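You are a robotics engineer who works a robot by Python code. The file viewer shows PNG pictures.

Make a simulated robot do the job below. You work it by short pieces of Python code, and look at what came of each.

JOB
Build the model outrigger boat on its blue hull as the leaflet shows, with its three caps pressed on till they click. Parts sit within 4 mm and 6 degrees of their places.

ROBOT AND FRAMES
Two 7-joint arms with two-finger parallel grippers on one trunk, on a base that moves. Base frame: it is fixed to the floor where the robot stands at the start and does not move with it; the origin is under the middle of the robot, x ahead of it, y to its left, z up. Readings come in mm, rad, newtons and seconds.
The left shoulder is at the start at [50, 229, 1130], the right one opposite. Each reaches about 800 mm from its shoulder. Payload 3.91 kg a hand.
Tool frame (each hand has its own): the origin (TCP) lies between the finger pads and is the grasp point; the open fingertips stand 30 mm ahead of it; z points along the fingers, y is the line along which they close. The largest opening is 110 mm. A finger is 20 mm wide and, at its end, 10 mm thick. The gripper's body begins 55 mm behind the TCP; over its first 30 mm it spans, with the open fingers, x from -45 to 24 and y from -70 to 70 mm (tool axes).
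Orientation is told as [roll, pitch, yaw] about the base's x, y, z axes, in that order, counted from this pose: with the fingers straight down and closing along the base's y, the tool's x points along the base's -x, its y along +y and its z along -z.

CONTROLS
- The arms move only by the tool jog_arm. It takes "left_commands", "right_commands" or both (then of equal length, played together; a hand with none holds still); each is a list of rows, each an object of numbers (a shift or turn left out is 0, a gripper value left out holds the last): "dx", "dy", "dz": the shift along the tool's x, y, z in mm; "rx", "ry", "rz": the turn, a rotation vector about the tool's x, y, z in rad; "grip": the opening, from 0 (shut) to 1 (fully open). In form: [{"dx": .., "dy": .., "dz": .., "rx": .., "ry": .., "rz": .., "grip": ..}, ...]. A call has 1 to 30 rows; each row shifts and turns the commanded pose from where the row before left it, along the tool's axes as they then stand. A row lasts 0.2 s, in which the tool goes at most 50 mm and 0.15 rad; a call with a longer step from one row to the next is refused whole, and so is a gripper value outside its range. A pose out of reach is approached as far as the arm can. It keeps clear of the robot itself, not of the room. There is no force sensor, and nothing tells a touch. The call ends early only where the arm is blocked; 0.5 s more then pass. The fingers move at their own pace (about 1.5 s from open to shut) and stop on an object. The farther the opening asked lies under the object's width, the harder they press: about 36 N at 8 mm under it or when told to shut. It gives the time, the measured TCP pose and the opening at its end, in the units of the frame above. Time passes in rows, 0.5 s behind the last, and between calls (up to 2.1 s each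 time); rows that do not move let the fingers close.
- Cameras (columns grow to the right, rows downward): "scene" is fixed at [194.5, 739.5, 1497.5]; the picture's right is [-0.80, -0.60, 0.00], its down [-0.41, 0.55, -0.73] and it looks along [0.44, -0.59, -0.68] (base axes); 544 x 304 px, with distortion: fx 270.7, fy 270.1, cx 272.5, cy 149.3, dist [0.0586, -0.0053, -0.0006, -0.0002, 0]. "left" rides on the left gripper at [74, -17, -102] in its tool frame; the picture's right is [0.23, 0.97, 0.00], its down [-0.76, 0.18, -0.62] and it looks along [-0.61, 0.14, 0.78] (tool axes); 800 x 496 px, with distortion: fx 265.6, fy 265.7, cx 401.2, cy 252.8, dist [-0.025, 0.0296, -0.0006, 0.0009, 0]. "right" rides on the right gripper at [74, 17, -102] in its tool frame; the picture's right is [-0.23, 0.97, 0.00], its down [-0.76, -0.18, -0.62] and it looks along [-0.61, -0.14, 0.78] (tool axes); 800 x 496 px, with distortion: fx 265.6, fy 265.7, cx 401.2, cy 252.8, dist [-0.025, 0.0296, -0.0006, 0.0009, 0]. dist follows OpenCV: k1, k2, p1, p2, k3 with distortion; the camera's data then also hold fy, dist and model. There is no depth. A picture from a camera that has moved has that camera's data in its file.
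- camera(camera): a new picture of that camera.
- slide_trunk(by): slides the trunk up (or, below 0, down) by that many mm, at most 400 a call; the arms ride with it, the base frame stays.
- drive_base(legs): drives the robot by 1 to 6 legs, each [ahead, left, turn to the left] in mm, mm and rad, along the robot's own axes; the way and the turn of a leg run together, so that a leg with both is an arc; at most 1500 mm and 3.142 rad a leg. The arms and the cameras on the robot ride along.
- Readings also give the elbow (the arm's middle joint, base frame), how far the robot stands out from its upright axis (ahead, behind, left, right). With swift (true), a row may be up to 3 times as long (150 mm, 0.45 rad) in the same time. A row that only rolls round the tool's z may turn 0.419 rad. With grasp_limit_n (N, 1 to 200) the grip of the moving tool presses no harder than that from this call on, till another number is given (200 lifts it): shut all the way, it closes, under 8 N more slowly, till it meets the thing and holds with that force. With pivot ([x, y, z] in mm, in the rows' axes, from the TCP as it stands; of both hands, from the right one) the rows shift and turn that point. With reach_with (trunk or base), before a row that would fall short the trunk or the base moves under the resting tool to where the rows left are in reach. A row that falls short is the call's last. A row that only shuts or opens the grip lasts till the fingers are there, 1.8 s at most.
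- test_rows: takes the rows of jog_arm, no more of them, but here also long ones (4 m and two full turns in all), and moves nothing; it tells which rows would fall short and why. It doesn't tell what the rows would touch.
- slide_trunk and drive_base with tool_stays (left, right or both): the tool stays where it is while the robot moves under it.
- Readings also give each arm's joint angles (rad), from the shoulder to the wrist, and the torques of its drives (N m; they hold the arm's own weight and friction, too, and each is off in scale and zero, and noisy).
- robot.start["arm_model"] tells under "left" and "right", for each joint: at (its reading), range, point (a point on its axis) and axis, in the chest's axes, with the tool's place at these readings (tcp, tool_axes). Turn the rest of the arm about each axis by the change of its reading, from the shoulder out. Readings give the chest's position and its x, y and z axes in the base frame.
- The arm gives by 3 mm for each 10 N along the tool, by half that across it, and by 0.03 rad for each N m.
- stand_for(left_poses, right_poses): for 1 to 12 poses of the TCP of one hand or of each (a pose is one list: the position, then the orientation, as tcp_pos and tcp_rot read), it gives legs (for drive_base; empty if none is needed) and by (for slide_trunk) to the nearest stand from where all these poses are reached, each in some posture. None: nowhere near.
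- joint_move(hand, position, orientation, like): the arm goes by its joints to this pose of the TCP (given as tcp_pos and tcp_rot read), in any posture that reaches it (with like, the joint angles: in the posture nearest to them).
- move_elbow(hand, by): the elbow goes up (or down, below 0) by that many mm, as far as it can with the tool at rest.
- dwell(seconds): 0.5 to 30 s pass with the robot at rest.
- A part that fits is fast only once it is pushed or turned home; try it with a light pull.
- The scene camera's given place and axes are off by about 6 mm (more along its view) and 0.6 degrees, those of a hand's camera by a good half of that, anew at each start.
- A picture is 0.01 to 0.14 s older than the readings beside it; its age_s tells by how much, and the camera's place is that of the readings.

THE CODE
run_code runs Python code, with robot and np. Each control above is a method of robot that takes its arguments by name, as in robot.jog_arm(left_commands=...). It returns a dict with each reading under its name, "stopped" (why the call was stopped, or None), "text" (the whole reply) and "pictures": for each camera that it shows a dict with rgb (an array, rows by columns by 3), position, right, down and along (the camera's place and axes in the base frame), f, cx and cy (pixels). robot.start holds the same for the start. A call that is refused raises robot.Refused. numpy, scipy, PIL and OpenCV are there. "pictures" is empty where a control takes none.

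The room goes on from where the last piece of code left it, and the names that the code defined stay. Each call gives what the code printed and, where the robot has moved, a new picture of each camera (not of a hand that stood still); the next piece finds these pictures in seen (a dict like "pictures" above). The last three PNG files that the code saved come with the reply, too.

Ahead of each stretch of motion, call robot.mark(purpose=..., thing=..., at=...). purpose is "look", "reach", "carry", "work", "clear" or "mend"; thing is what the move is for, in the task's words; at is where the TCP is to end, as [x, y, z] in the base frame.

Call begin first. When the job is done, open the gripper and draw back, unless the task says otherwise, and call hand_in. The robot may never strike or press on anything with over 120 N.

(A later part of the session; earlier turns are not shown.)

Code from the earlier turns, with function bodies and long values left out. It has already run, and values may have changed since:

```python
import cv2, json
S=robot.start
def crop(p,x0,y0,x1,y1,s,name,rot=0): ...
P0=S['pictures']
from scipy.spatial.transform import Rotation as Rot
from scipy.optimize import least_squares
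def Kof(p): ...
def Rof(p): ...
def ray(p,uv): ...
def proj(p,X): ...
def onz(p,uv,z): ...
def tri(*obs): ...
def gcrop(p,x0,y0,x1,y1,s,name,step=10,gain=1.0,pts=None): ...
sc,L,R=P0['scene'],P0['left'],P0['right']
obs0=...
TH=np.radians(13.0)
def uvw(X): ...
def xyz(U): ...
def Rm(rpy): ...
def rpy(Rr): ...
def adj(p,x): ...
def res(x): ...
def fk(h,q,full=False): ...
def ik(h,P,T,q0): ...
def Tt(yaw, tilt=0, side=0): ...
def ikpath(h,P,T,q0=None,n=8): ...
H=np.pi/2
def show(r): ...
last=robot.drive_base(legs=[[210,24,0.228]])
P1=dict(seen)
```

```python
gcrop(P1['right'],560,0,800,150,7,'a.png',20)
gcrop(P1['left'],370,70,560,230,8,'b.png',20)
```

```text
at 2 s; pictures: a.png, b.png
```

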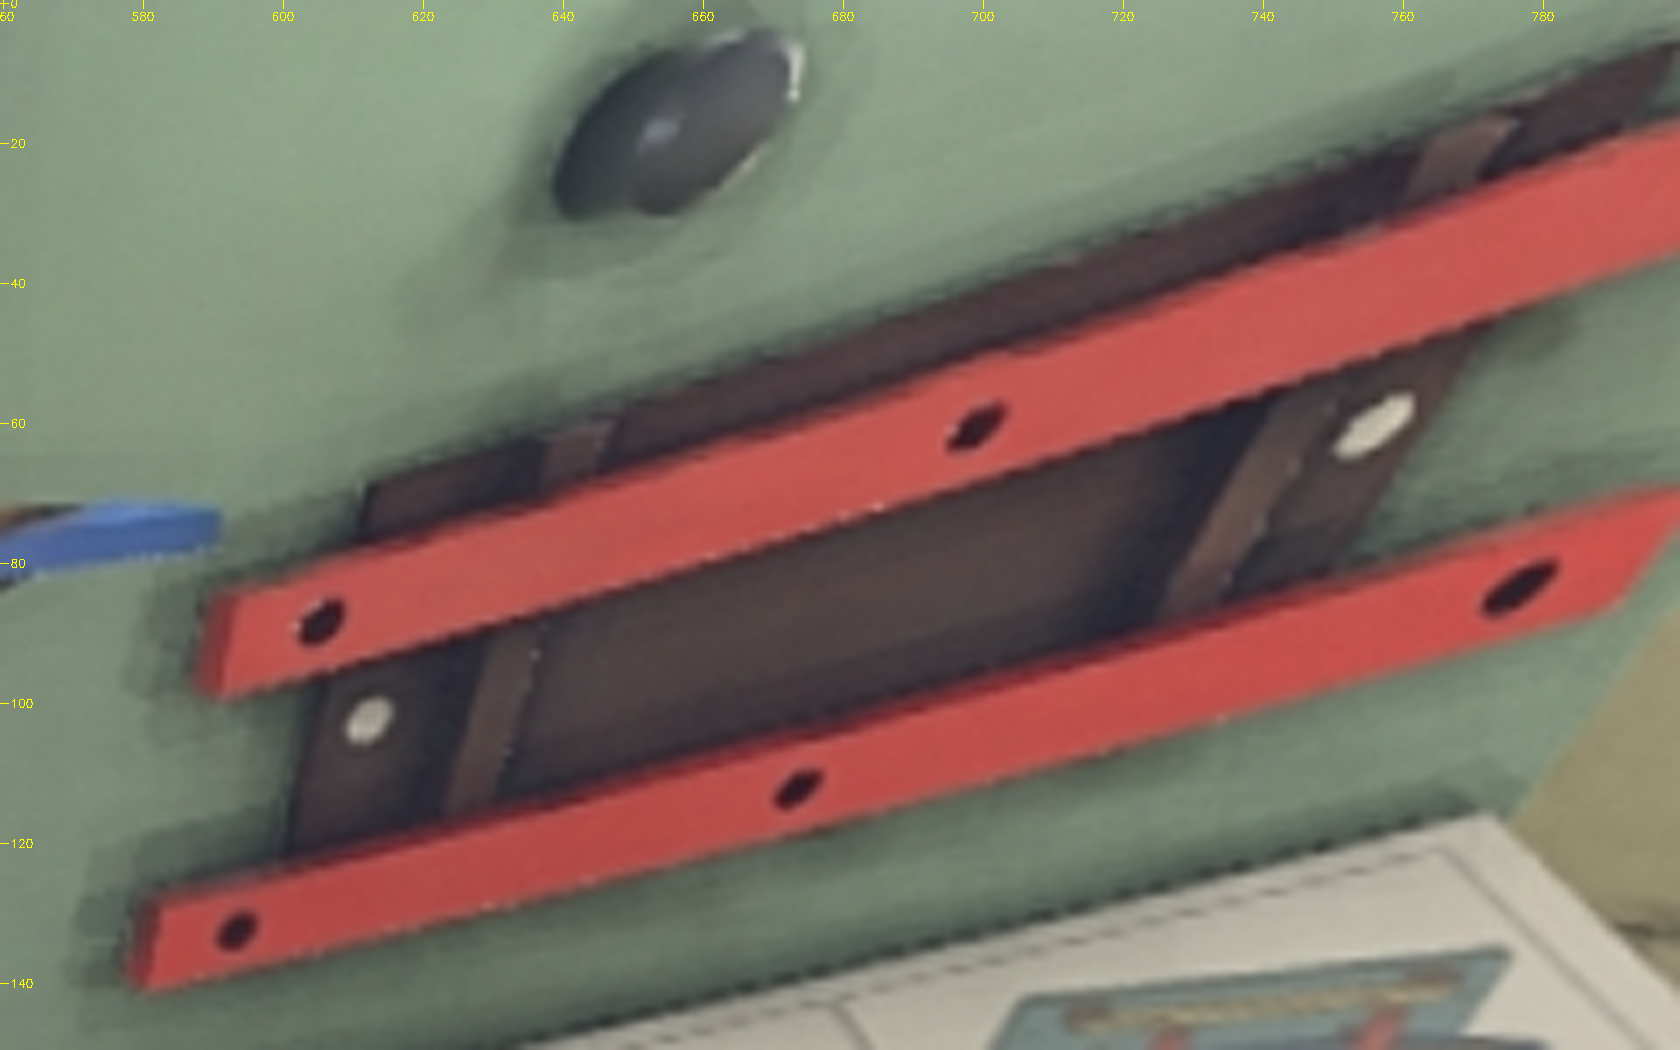

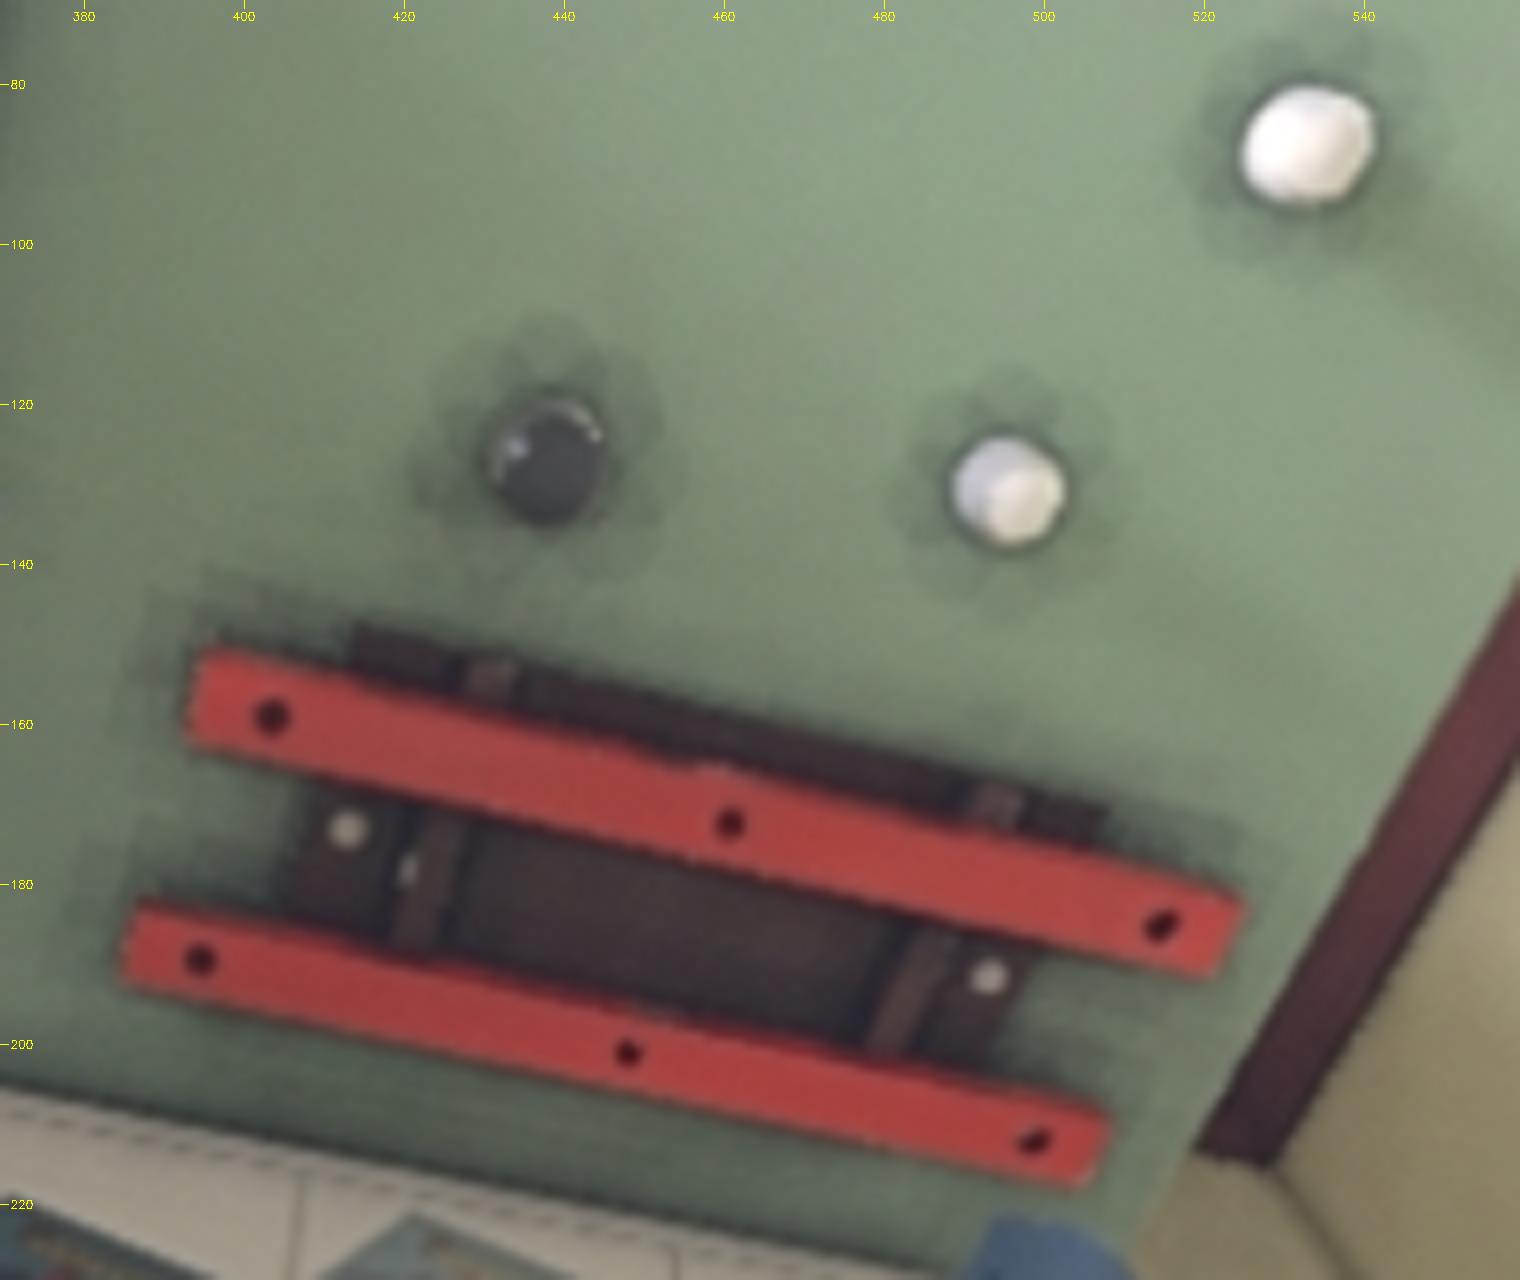

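```python
from scipy import ndimage as ndi
PIC={'s0':(sc,'scene'),'l0':(L,'left'),'r0':(R,'right'),'l1':(P1['left'],'left'),'r1':(P1['right'],'right')}
def blob(p,uv,pol,rad=7,ch=None):
    im=p['rgb'].astype(float); g=im.mean(2) if ch is None else im[...,ch]
    x,y=int(round(uv[0])),int(round(uv[1])); x0,y0=max(x-rad,0),max(y-rad,0)
    w=g[y0:y+rad+1,x0:x+rad+1]*pol; s=4
    w=cv2.resize(w,None,fx=s,fy=s,interpolation=cv2.INTER_CUBIC)
    cx,cy=int((uv[0]-x0+.5)*s),int((uv[1]-y0+.5)*s)
    sub=w[max(cy-6,0):cy+7,max(cx-6,0):cx+7]; iy,ix=np.unravel_index(sub.argmax(),sub.shape); cy,cx=max(cy-6,0)+iy,max(cx-6,0)+ix
    pk=w[cy,cx]; bg=np.percentile(w,35); lab,_=ndi.label(w>(pk+bg)/2); m=ndi.binary_fill_holes(lab==lab[cy,cx])
    if m[0].any() or m[-1].any() or m[:,0].any() or m[:,-1].any(): return None
    yy,xx=np.nonzero(m); return np.array([(xx.mean()+.5)/s-.5+x0,(yy.mean()+.5)/s-.5+y0])
OBS={}
nm={id(sc):'s0',id(L):'l0',id(R):'r0'}
for k in ('screw_nl','screw_nr','screw_fl','screw_fr','masthole','sternhole','b1_r','b1_m','b1_l','b2_r','b2_m'):
    OBS[k]={nm[id(p)]:np.array(uv,float) for p,uv in obs0[k]}
add={'r1':dict(screw_nl=(530.7,23.6),screw_nr=(308.3,92),screw_fl=(524.8,123.8),screw_fr=(339,169.4),masthole=(404.9,119.7),sternhole=(321.2,142),b1_r=(605.3,88.3),b1_m=(699,60.4),b2_r=(593.2,132.4),b2_m=(673.6,112.2),b2_l=(776.7,83.5),rack_r=(612.2,102.3),rack_l=(756,60.4)),
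'l1':dict(screw_nl=(349.7,76.5),screw_fl=(342,156.3),screw_fr=(142.2,109),masthole=(208,94.3),sternhole=(92.8,61.7),b1_r=(403.5,159),b1_m=(460.7,172.3),b1_l=(514.6,185.2),b2_r=(394.5,189.4),b2_m=(448,201.2),b2_l=(498.8,212),rack_r=(413,173),rack_l=(493,191.5)),
's0':dict(b2_l=(214.6,245.2),rack_r=(253.8,204.2),rack_l=(229,245.7))}
for pn,d in add.items():
    for k,uv in d.items(): OBS.setdefault(k,{})[pn]=np.array(uv,float)
def pol(k): return (1,None) if k.startswith(('screw','rack')) else (-1,0)
for k,d in OBS.items():
    for pn in d:
        b=blob(PIC[pn][0],d[pn],pol(k)[0],4 if pn=='s0' else 9,pol(k)[1])
        if b is not None and np.linalg.norm(b-d[pn])<.8: d[pn]=b
        else: print('kept',k,pn)
MOUNT={'scene':np.zeros(6),'left':np.zeros(6),'right':np.zeros(6)}; DELTA={}; LM={}
def fastproj(pos,Rr,p,X):
    Xc=(X-pos)@Rr; x=Xc[:,0]/Xc[:,2]; y=Xc[:,1]/Xc[:,2]; k1,k2,p1,p2,k3=p['dist']; r2=x*x+y*y; f=1+k1*r2+k2*r2*r2+k3*r2**3
    return np.c_[p['f']*(x*f+2*p1*x*y+p2*(r2+2*x*x))+p['cx'],p['fy']*(y*f+p1*(r2+2*y*y)+2*p2*x*y)+p['cy']]
def cam(pn):
    p,c=PIC[pn]; return adj(p,MOUNT[c]+DELTA.get(pn,0))
SP,SR=0.4,0.0012
def BA(verbose=True):
    ks=[k for k in OBS if len(OBS[k])>=2]; pns=[pn for pn in PIC if any(pn in OBS[k] for k in ks)]
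    for k in ks:
        if k not in LM: LM[k]=tri(*[(cam(pn),uv) for pn,uv in OBS[k].items()])[0]
    cs=['scene','left','right']; no=18+6*len(pns)
    idx={pn:[i for i,k in enumerate(ks) if pn in OBS[k]] for pn in pns}
    UV={pn:np.array([OBS[ks[i]][pn] for i in idx[pn]]) for pn in pns}; RR={pn:Rof(PIC[pn][0]) for pn in pns}
    def f(x):
        r=[x[:3]/4,x[3:6]/.007,x[6:9]/2.2,x[9:12]/.004,x[12:15]/2.2,x[15:18]/.004]; X=x[no:].reshape(-1,3)
        for j,pn in enumerate(pns):
            p,c=PIC[pn]; d=x[18+6*j:24+6*j]; m=x[6*cs.index(c):6*cs.index(c)+6]+d
            r+= [d[:3]/SP,d[3:]/SR]
            e=((fastproj(p['position']+RR[pn]@m[:3],RR[pn]@Rot.from_rotvec(m[3:]).as_matrix(),p,X[idx[pn]])-UV[pn])/.25).ravel()
            r.append(np.sign(e)*np.sqrt(8*(np.sqrt(1+e*e/4)-1)))
        return np.concatenate(r)
    x0=np.r_[np.concatenate([MOUNT[c] for c in cs]),np.concatenate([DELTA.get(pn,np.zeros(6)) for pn in pns]),np.concatenate([LM[k] for k in ks])]
    s=least_squares(f,x0,x_scale='jac')
    sd=np.sqrt(np.diag(np.linalg.inv(s.jac.T@s.jac)))
    for i,c in enumerate(cs): MOUNT[c]=s.x[6*i:6*i+6]
    for j,pn in enumerate(pns): DELTA[pn]=s.x[18+6*j:24+6*j]
    for i,k in enumerate(ks): LM[k]=s.x[no+3*i:no+3*i+3]
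    if verbose:
        for i,c in enumerate(cs): print(c,MOUNT[c][:3].round(2),(MOUNT[c][3:]*1000).round(1),'sd',sd[6*i:6*i+3].round(2),(sd[6*i+3:6*i+6]*1000).round(1))
        for pn in pns:
            e=np.linalg.norm(proj(cam(pn),[LM[ks[i]] for i in idx[pn]])-UV[pn],axis=1)
            print(pn,DELTA[pn][:3].round(2),(DELTA[pn][3:]*1000).round(1),'n',len(e),'rms %.2f max %.2f'%(np.sqrt((e**2).mean()),e.max()),ks[idx[pn][e.argmax()]])
        for i,k in enumerate(ks): print(k,uvw(LM[k]).round(1),sd[no+3*i:no+3*i+3].round(1))
BA()
def T3(**o):
    X,e=tri(*[(cam(pn),uv) for pn,uv in o.items()]); return uvw(X).round(1),e
def Z(pn,uv,z): return uvw(onz(cam(pn),uv,z)).round(1)
print('sail tip top',T3(r1=(381.3,300.6),l1=(106,257.5),s0=(268,86.5)),'bot',T3(r1=(383.5,235.3),l1=(184,199.5)))
print('sail red top',T3(r1=(310.5,290.5),l1=(17.5,218.8)),'bot',T3(r1=(325,244),l1=(108.5,180.5)))
print('float far peg r',T3(l1=(173.5,252),s0=(246,107)),'near',T3(l1=(171,221.5),s0=(261.2,112)))
for uv in ((472,235),(472,243),(384,244.5),(384,251.5),(465.5,257.5),(465.5,264),(383,273.5),(382.5,279.5)): print(uv,Z('r1',uv,750))
```

```text
kept screw_fl r0
scene [ 0.96  2.69 -0.04] [-3.  -0.4 -6.9] sd [3.11 3.12 2.92] [3.4 3.3 3.4]
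left [ 1.6  0.1 -3.9] [ 0.1 -0.6 -1. ] sd [1.54 1.65 1.53] [2.6 2.6 2.4]
right [-0.28  0.8   3.87] [-3.1 -0.1  5.9] sd [1.78 1.72 1.62] [2.8 2.6 2.2]
s0 [ 0.01  0.03 -0.  ] [-0.1 -0.  -0.2] n 14 rms 0.10 max 0.21 masthole
l0 [-0.05  0.07 -0.16] [-0.3 -0.2  0.1] n 7 rms 0.09 max 0.14 masthole
r0 [0.12 0.06 0.03] [-0.2 -0.3  1.1] n 10 rms 0.12 max 0.18 screw_fl
l1 [ 0.1  -0.07  0.03] [ 0.3  0.1 -0.2] n 13 rms 0.12 max 0.18 screw_fl
r1 [-0.13 -0.03  0.09] [-0.1  0.3 -0.5] n 13 rms 0.11 max 0.21 screw_fr
screw_nl [498.9  82.  753.4] [1.9 1.8 2.3]
screw_nr [ 498.6 -228.7  752. ] [2.2 2.3 2.4]
screw_fl [619.   81.8 753.3] [2.1 1.9 2.3]
screw_fr [ 618.4 -228.6  752.7] [2.4 2.4 2.4]
masthole [558.7 -98.3 800.2] [2.1 2.  2.1]
sternhole [ 558.5 -223.4  799.8] [2.2 2.3 2.2]
b1_r [597.1 186.7 761.3] [2.  1.8 2.4]
b1_m [597.2 291.8 761.5] [1.9 1.8 2.5]
b1_l [597.3 396.6 762. ] [2.  1.9 2.7]
b2_r [656.  183.7 760.8] [2.1 1.8 2.4]
b2_m [656.  288.6 761.5] [2.1 1.9 2.5]
b2_l [656.2 393.7 761.8] [2.1 2.  2.7]
rack_r [624.1 211.7 743.9] [2.  1.8 2.5]
rack_l [624.4 372.  745.1] [2.  1.9 2.8]
sail tip top (array([ 749.7, -180.4,  949.1]), [0.3, 0.5, 0.8]) bot (array([ 746.5, -183.8,  789.1]), [0.1, 0.1])
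sail red top (array([ 747.5, -302.3,  903.6]), [0.2, 0.2]) bot (array([ 746.9, -306.6,  775.8]), [0.3, 0.3])
float far peg r (array([ 898.8, -252.5,  770.3]), [2.0, 2.0]) near (array([ 803.7, -221.6,  787.2]), [0.2, 0.2])
(472, 235) [815.8 -14.6 750. ]
(472, 243) [836.7 -16.1 750. ]
(384, 244.5) [ 795.3 -198.7  750. ]
(384, 251.5) [ 813.6 -203.9  750. ]
(465.5, 257.5) [873.7 -33.2 750. ]
(465.5, 264) [893.  -34.9 750. ]
(383, 273.5) [ 875.8 -224.2  750. ]
(382.5, 279.5) [ 894.2 -230.8  750. ]
at 2 s; pictures: none, as the robot has not moved
```

```python
gcrop(P1['right'],0,230,260,496,5,'a.png',20)
gcrop(P1['left'],480,150,800,496,4,'b.png',20)
gcrop(P1['scene'],260,0,420,140,8,'c.png',20,gain=1.5)
def toolpt(h,uv,x=None,z=None,y=None):
    p=P0[h]; T=Rm(S[h+'_tcp_rot']); t=np.array(S[h+'_tcp_pos'])
    o,d=ray(adj(p,MOUNT[h]),uv); o=T.T@(o-t); d=T.T@d
    i,v=(0,x) if x is not None else ((2,z) if z is not None else (1,y))
    return (o+d*(v-o[i])/d[i]).round(1)
for uv in ((145,412),(700,355),(197,336),(622,271)): print(uv,toolpt('right',uv,x=24),toolpt('right',uv,z=-55))
for uv in ((302,219),(316,244),(507,174),(507,207)): print(uv,toolpt('right',uv,z=30))
for uv in ((301,180),(301,212),(495,222),(482,247)): print(uv,toolpt('left',uv,z=30))
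```

```text
(145, 412) [ 24.  -50.7 -73.7] [ -13.8 -103.9  -55. ]
(700, 355) [ 24.   52.7 -75. ] [-18.6  84.4 -55. ]
(197, 336) [ 24.  -51.5 -55.3] [ 23.6 -52.  -55. ]
(622, 271) [ 24.   53.6 -56.3] [ 22.5  54.8 -55. ]
(302, 219) [  9.1 -54.6  30. ]
(316, 244) [ -8.9 -54.4  30. ]
(507, 174) [ 9.  56.7 30. ]
(507, 207) [-10.1  56.9  30. ]
(301, 180) [  7.7 -55.4  30. ]
(301, 212) [-12.4 -55.4  30. ]
(495, 222) [ 7.1 57.4 30. ]
(482, 247) [-12.1  57.6  30. ]
at 2 s; pictures: a.png, b.png, c.png
```

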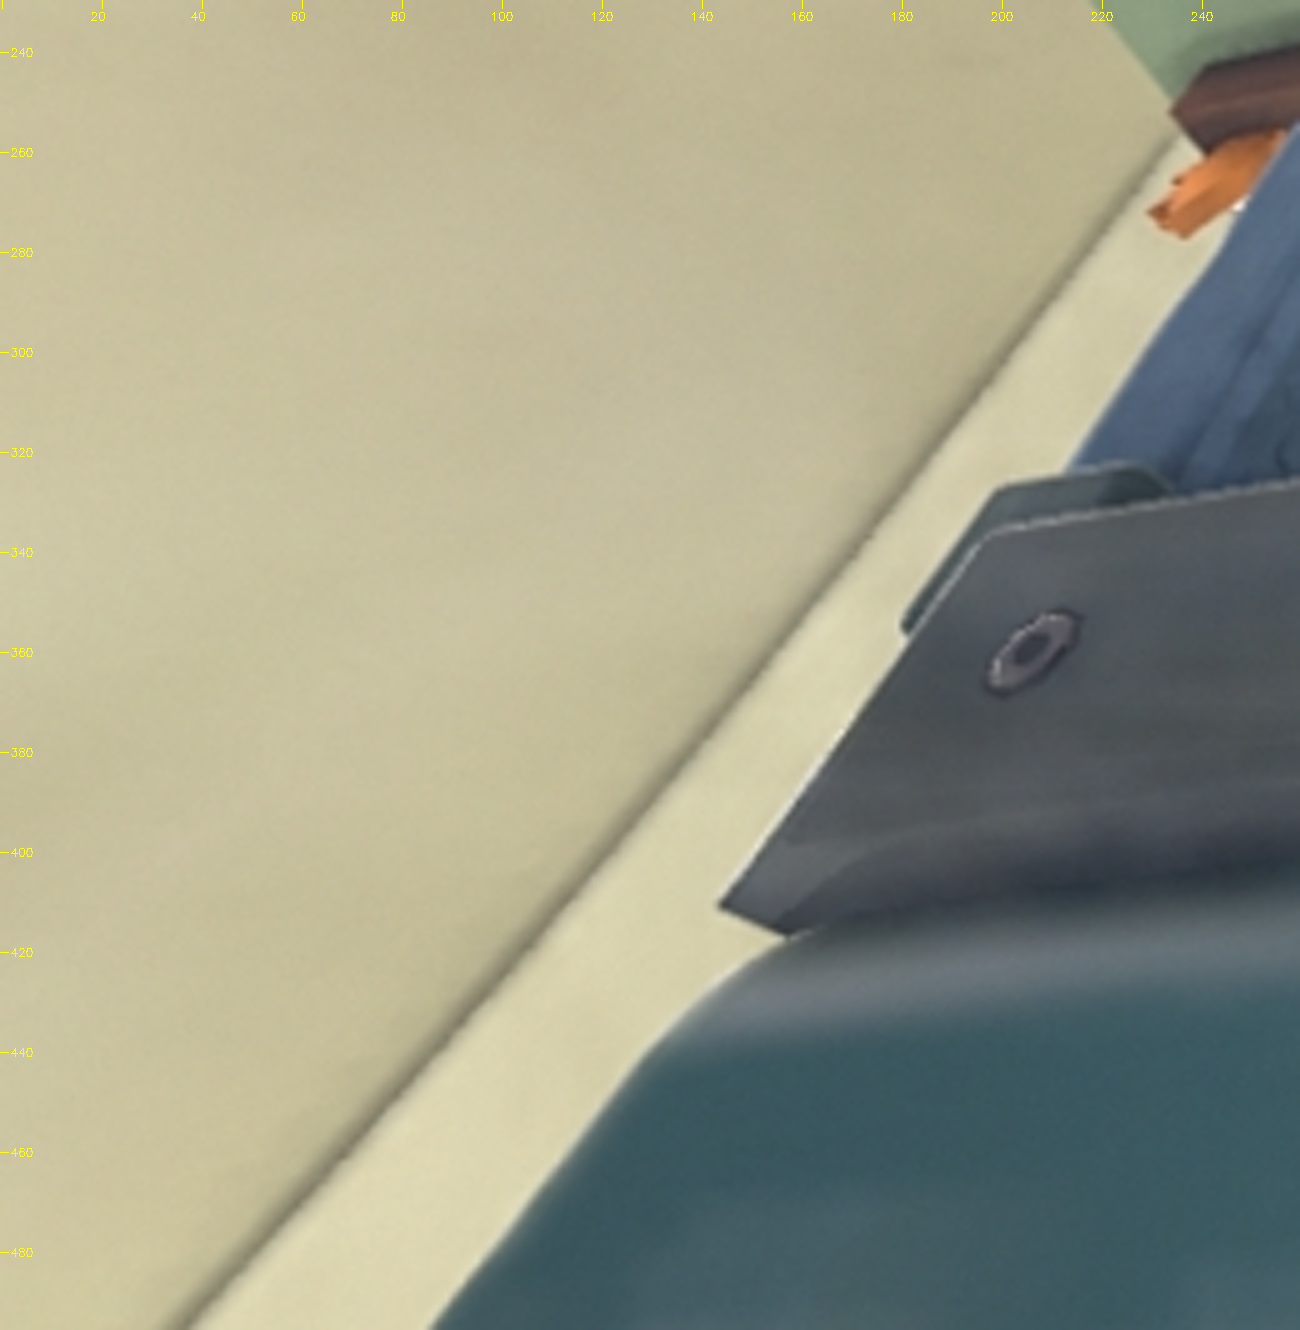

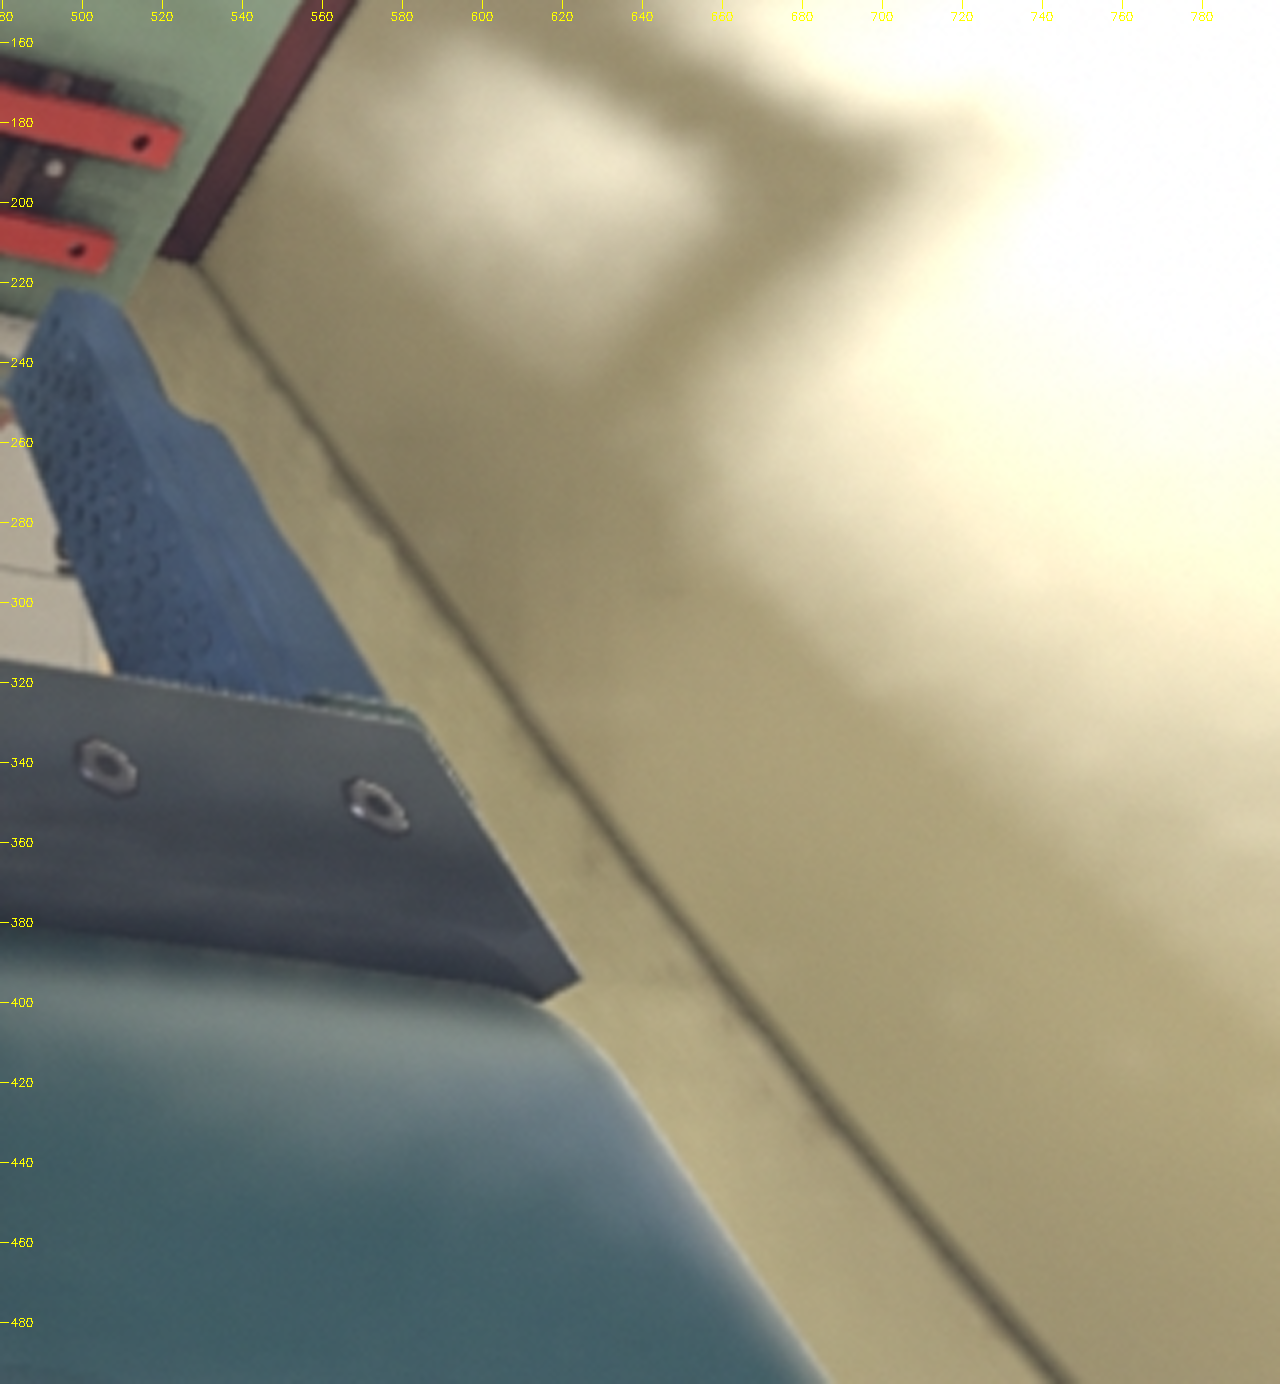

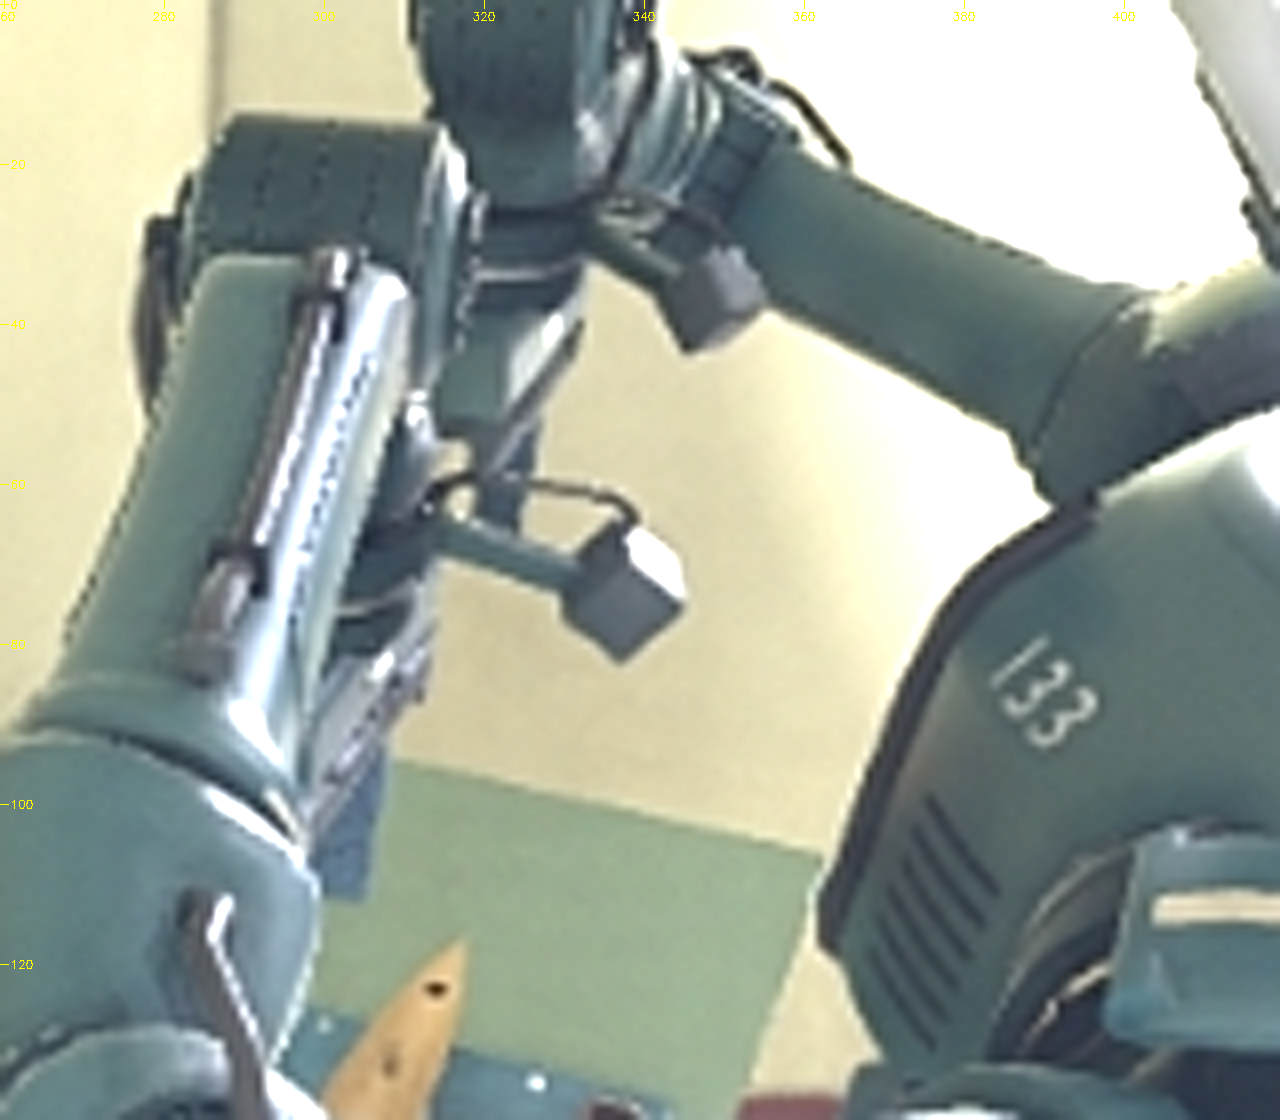

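```python
def vline(*obs):
    A=[];b=[]
    for pn,uv in obs:
        o,d=ray(cam(pn),uv); n=np.array([-d[1],d[0]]); n/=np.linalg.norm(n); A.append(n); b.append(n@o[:2])
    x=np.linalg.lstsq(np.array(A),np.array(b),rcond=None)[0]; return uvw([x[0],x[1],0])[:2].round(1),(np.array(A)@x-b).round(1)
print(vline(('r1',(230,261)),('r1',(36,495)),('s0',(284.6,60)),('l0',(148,273)),('l0',(1,388))))
print(vline(('l1',(529,216)),('l1',(745,495)),('l0',(570,231)),('l0',(799,455))))
for uv in ((400,294),(440,287),(490,276),(400,287),(470,273),(499,267)): print(uv,Z('r1',uv,740))
gcrop(P1['right'],380,215,530,310,10,'a.png',10,gain=1.3)
gcrop(P0['left'],540,200,800,496,4,'b.png',20)
gcrop(P0['scene'],110,190,220,304,10,'c.png',10,gain=1.3)
```

```text
(array([ 943.5, -851.3]), array([ 0.9, -2.9,  0.5, -0.9,  2.4]))
(array([930.7, 871.3]), array([-1.7,  2.3,  5.3, -5.9]))
(400, 294) [ 963.7 -205.2  740. ]
(440, 287) [ 963.3 -102.5  740. ]
(490, 276) [955.3  20.2 740. ]
(400, 287) [ 939.  -199.1  740. ]
(470, 273) [933.5 -25.9 740. ]
(499, 267) [930.8  41.7 740. ]
at 2 s; pictures: a.png, b.png, c.png
```

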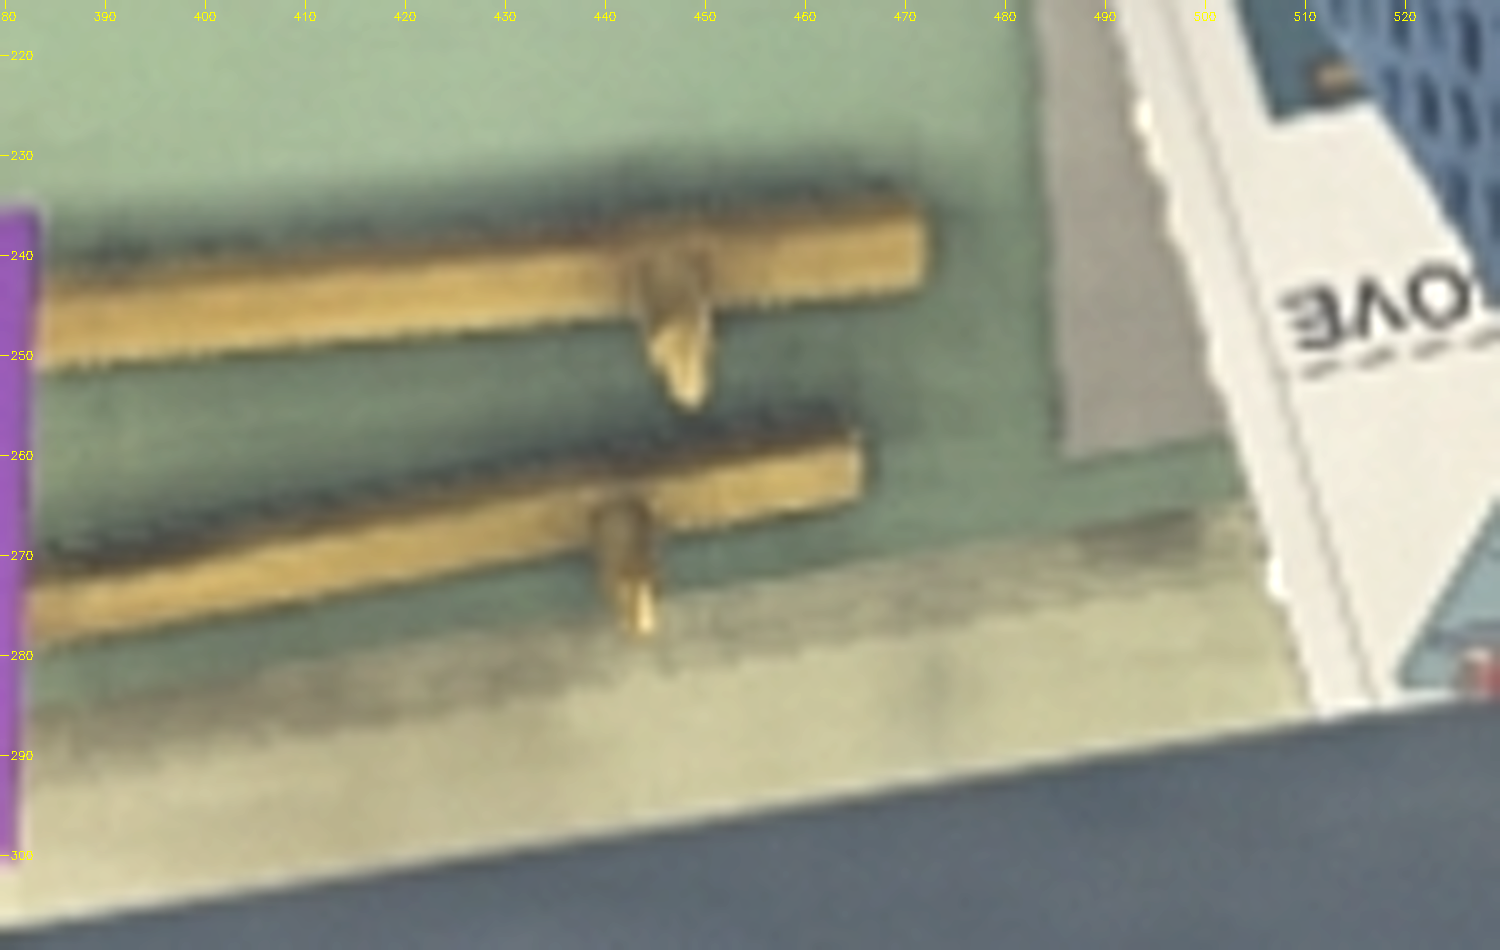

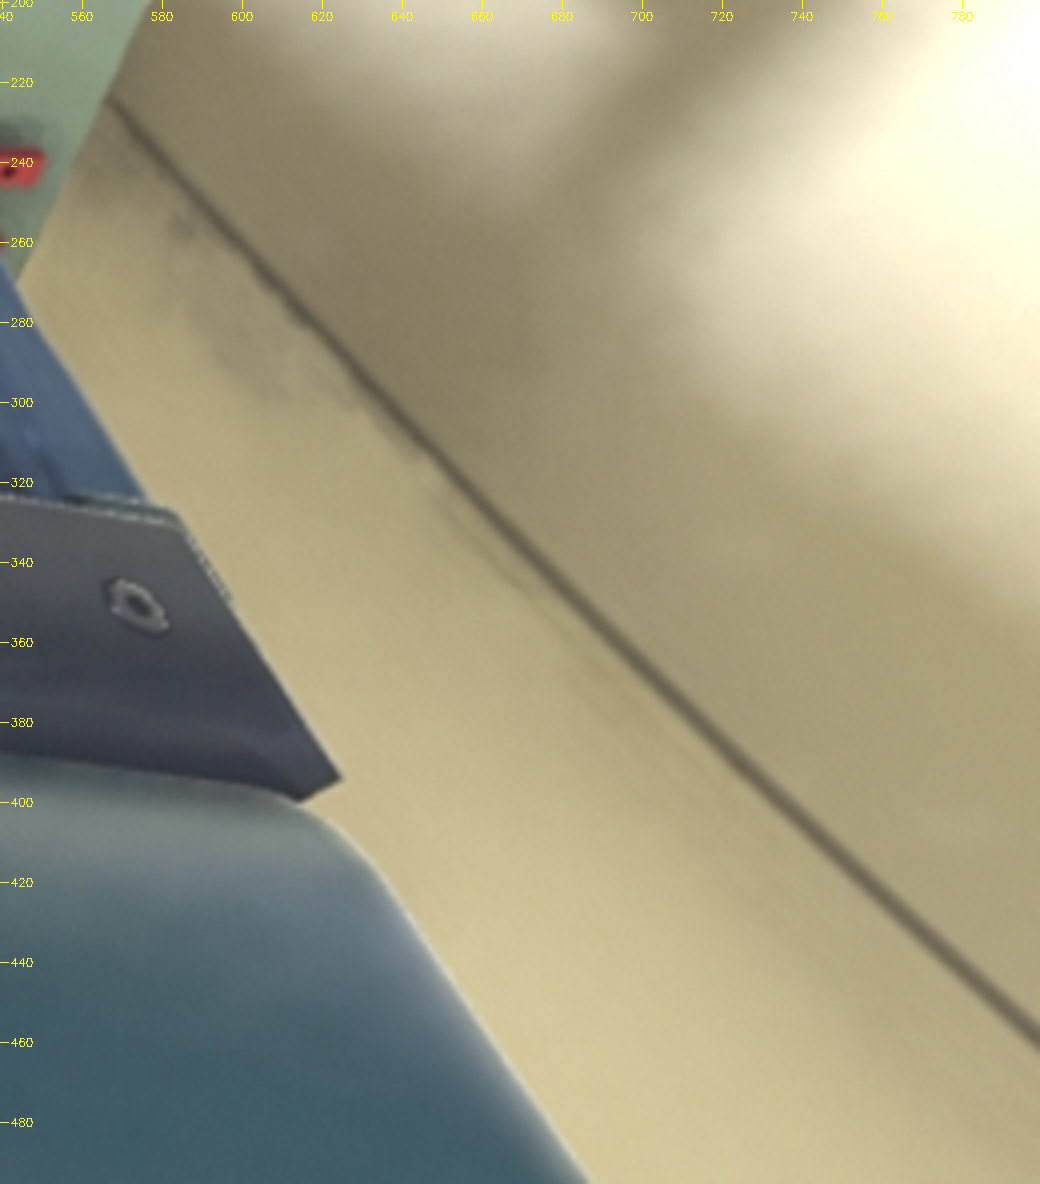

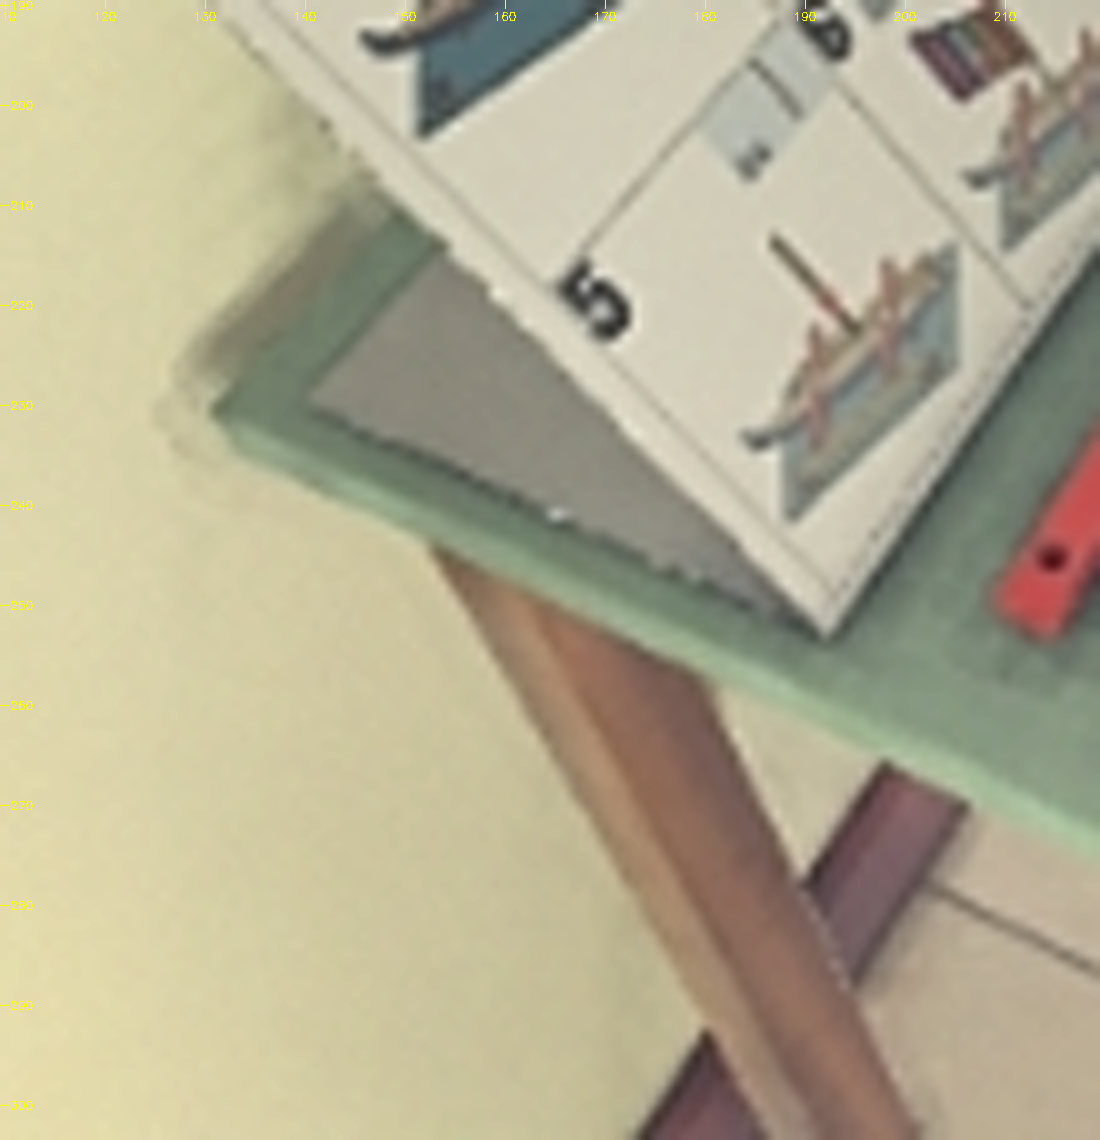

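```python
RT=Rot.from_euler('z',TH).as_matrix()
from scipy.spatial.transform import Slerp
def meas(h,r=None):
    r=r or last
    return uvw(r[h+'_tcp_pos']),RT.T@Rm(r[h+'_tcp_rot'])
CMD={h:meas(h) for h in ('left','right')}   # commanded pose in table axes
GRIP={'left':1.,'right':1.}
def mkrows(start,poses):
    p,T=start; rows=[]
    for P,Tn,g in poses:
        d=T.T@(P-p); rv=Rot.from_matrix(T.T@Tn).as_rotvec()
        row=dict(zip(('dx','dy','dz','rx','ry','rz'),map(float,np.r_[d,rv])))
        if g is not None: row['grip']=float(g)
        rows.append(row); p,T=P,Tn
    return rows
def path(start,wps,v=40.,w=0.13,blend=35.,n=None,ease=True):
    # wps: (pos, T or None, grip or None); corners are rounded, speed eases out toward the end
    P=[np.array(start[0],float)];Ts=[start[1]];G=[None]
    for q in wps:
        P.append(np.array(q[0],float));Ts.append(q[1] if len(q)>1 and q[1] is not None else Ts[-1]);G.append(q[2] if len(q)>2 else None)
    c=[max(np.linalg.norm(P[i+1]-P[i])/v,Rot.from_matrix(Ts[i].T@Ts[i+1]).magnitude()/w,1e-3) for i in range(len(P)-1)]
    s=np.r_[0,np.cumsum(c)]; sl=Slerp(s,Rot.from_matrix(Ts)); P=np.array(P)
    def pos(t):
        x=np.array([np.interp(t,s,P[:,k]) for k in range(3)])
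        for i in range(1,len(P)-1):
            b=min(blend/v,c[i-1]/2,c[i]/2)
            if abs(t-s[i])<b:
                x=x+((P[i+1]-P[i])/c[i]-(P[i]-P[i-1])/c[i-1])*(b-abs(t-s[i]))**2/(4*b)
        return x
    N=n or max(1,int(np.ceil(s[-1]+(1.0 if ease and s[-1]>1 else 0)-1e-6)))
    wt=np.ones(N)
    if ease and N>=3: wt[0]=.6; wt[-1]=.4
    ts=np.minimum(np.cumsum(wt)/wt.sum()*s[-1],s[-1]); out=[]
    for t in ts:
        i=min(np.searchsorted(s,t-1e-9),len(G)-1)
        out.append((pos(t),sl(t).as_matrix(),G[i]))
    return out
def test(h,wps,start=None):
    return robot.test_rows(**{h+'_commands':mkrows(CMD[h],[(np.array(q[0],float),q[1],None) for q in wps])})['text']
def go(left=None,right=None,quiet=False,**kw):
    global last
    ps={h:p for h,p in (('left',left),('right',right)) if p}
    N=max(len(p) for p in ps.values()); ps={h:p+[(p[-1][0],p[-1][1],None)]*(N-len(p)) for h,p in ps.items()}
    for i in range(0,N,30):
        last=robot.jog_arm(**{h+'_commands':mkrows(CMD[h],p[i:i+30]) for h,p in ps.items()},**kw)
        for h,p in ps.items(): CMD[h]=p[i:i+30][-1][:2]
        if last['stopped']: print('STOPPED',last['stopped']); print(last['text']); break
    for h in ps:
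        p,T=meas(h)
        if not quiet: print(h,'at',p.round(1),'err',(p-CMD[h][0]).round(1),'rot err',(Rot.from_matrix(T@CMD[h][1].T).as_rotvec()*1000).round(0),'w',last[h+'_gripper_width'],'q',np.array(last[h+'_joint angles']).round(2),'t',last['t'])
    return last
print('legs',Z('l0',(478,98),0),Z('l0',(260,97),0),'table front',Z('l1',(607,60),741),Z('r1',(73,59),741))
# chest front in robot axes from the two scene pictures
c0=cam('s0'); c1=dict(c0); Rb=Rot.from_euler('z',.2215).as_matrix(); c1['position']=Rb.T@(c0['position']-[201.8,45.3,0])
for k in ('right','down','along'): c1[k]=Rb.T@c0[k]
print('chest corner',tri((c0,(447.3,126)),(c1,(362,114))))
off=np.array([206,-1,1130])
for b in ((245,-200,1040),(230,-200,1040),(230,-200,1090)):
    d=off-np.array(b); print(b)
    for nme,U,tilt in (('near socket',(454,-70,778),0),('near float',(815,-122,765),0),('far float',(881,-130,765),.09),('far lift',(860,-130,990),.09)):
        print('  ',nme,test('left',[(np.array((600,-100,1000))+d,Tt(-H)),(np.array(U)+d,Tt(-H,tilt))]))
```

```text
legs [436.8 401.8   0. ] [ 437.5 -474.7    0. ] table front [399.6 443.9 741. ] [ 400.3 -521.8  741. ]
chest corner (array([ 168.101,   17.939, 1055.124]), [1.0, 1.0])
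(245, -200, 1040)
   near socket left hand would fall short: row 2 (row 2: joint 4 at its end (1 is at the shoulder); short by 75.0 mm and 0.0 rad; the last pose is in reach with the trunk moved by 100.0 mm; with reach_with the robot looks for a place from which the rows are in reach)
   near float every row is in reach
   far float every row is in reach
   far lift every row is in reach
(230, -200, 1040)
   near socket left hand would fall short: row 2 (row 2: joint 4 at its end (1 is at the shoulder); short by 45.0 mm and 0.0 rad; the last pose is in reach with the trunk moved by 50.0 mm; with reach_with the robot looks for a place from which the rows are in reach)
   near float every row is in reach
   far float every row is in reach
   far lift every row is in reach
(230, -200, 1090)
   near socket every row is in reach
   near float every row is in reach
   far float left hand would fall short: row 2 (row 2: the arm is stretched; short by 9.0 mm and 0.0 rad; the last pose is in reach with the trunk moved by -50.0 mm; with reach_with the robot looks for a place from which the rows are in reach)
   far lift every row is in reach
at 2 s; pictures: scene
```

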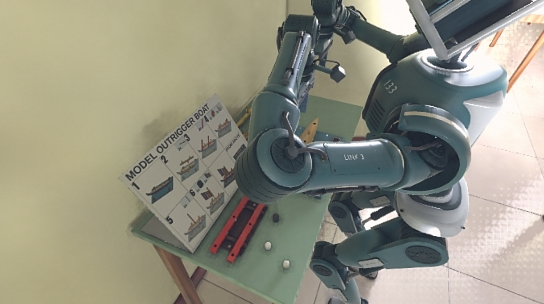

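```python
def resync():
    for h in ('left','right'): CMD[h]=meas(h)
robot.mark(purpose='reach',thing='far float',at=list(xyz([553,-20,1045])))
last=robot.drive_base(legs=[[33,-184,0.005]]); show(last)
if not last['stopped']:
    last=robot.slide_trunk(by=-70); show(last)
resync()
PIC['l2']=(robot.camera(camera='left')['pictures']['left'],'left')
PIC['r2']=(robot.camera(camera='right')['pictures']['right'],'right')
print(test('left',[((700,-75,1010),Tt(-H/2,.07)),((850,-130,900),Tt(-H,.15)),((881,-130,765),Tt(-H,.15))]))
print(test('right',[((610,-460,1010),Tt(0,.5))]))
```

```text
left uvz [ 548.5   -9.8 1114.8] rot [0.    0.001 0.229] w 110.0 q [ 2.061  0.86  -1.457  2.171  2.119 -1.772  1.389]
right uvz [ 575.9 -275.6 1103.9] rot [0.002 0.    0.228] w 109.9 q [ 1.646  0.522 -1.073  2.03  -1.251  2.011 -1.545]
t 8.3 stopped stopped in leg 1: the robot was blocked (the scanner: something stands in the base's way); the commanded pose is now the measured one base [267.6, -117.1, 0.226] chest [271.7, -119.4, 1129.7]
left hand would fall short: row 3 (row 3: the arm is stretched; short by 15.0 mm and 0.0 rad; the last pose is in reach with the trunk moved by -50.0 mm; with reach_with the robot looks for a place from which the rows are in reach)
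every row is in reach
at 8 s; pictures: scene, right, left
```

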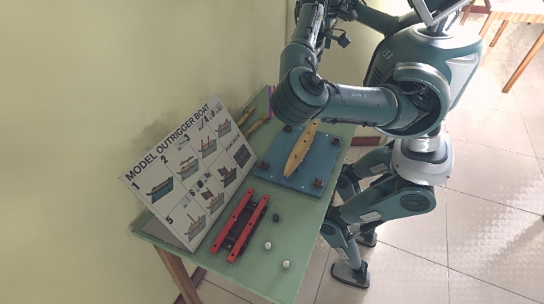

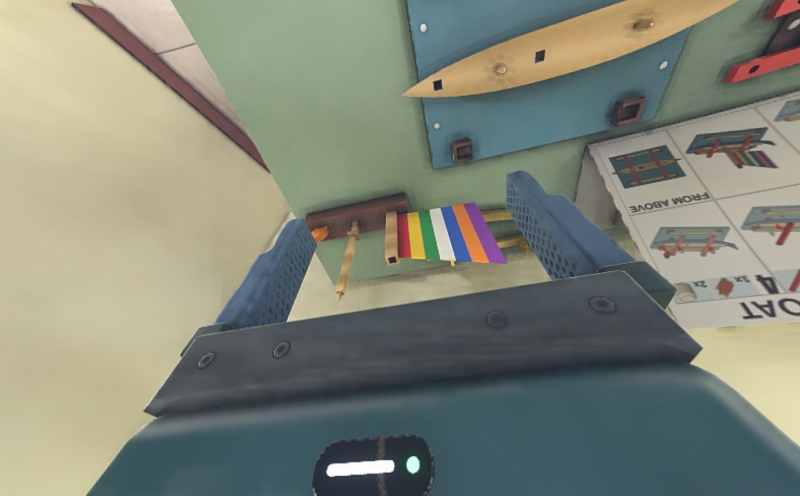

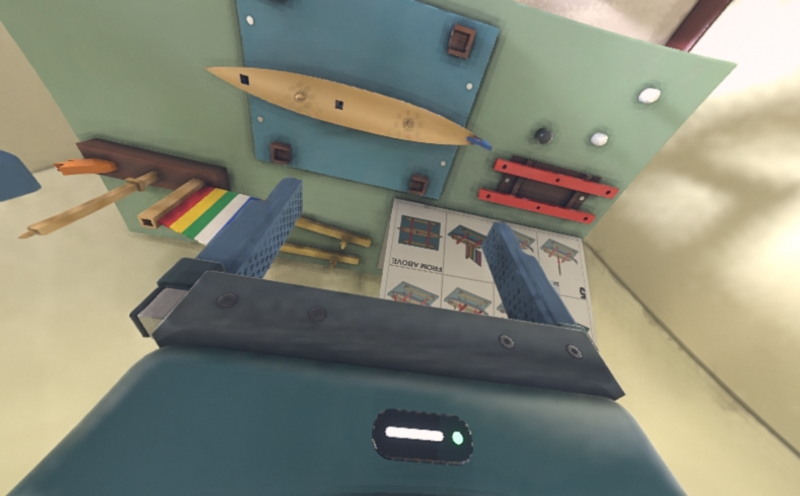

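```python
PIC['s2']=(seen['scene'],'scene')
def avg(c,n=6):
    ps=[robot.camera(camera=c)['pictures'][c] for _ in range(n)]
    p=dict(ps[-1]); p['rgb']=np.mean([q['rgb'].astype(float) for q in ps],0).round().astype(np.uint8); return p
crop(PIC['r2'][0],590,115,800,320,7,'a.png',2)
gcrop(PIC['l2'][0],0,120,260,260,7,'b.png',20)
gcrop(PIC['r2'][0],290,180,540,310,7,'c.png',20)
print(uvw(last['chest position']))
```

```text
[ 237.877 -177.459 1129.7  ]
at 8 s; pictures: a.png, b.png, c.png
```

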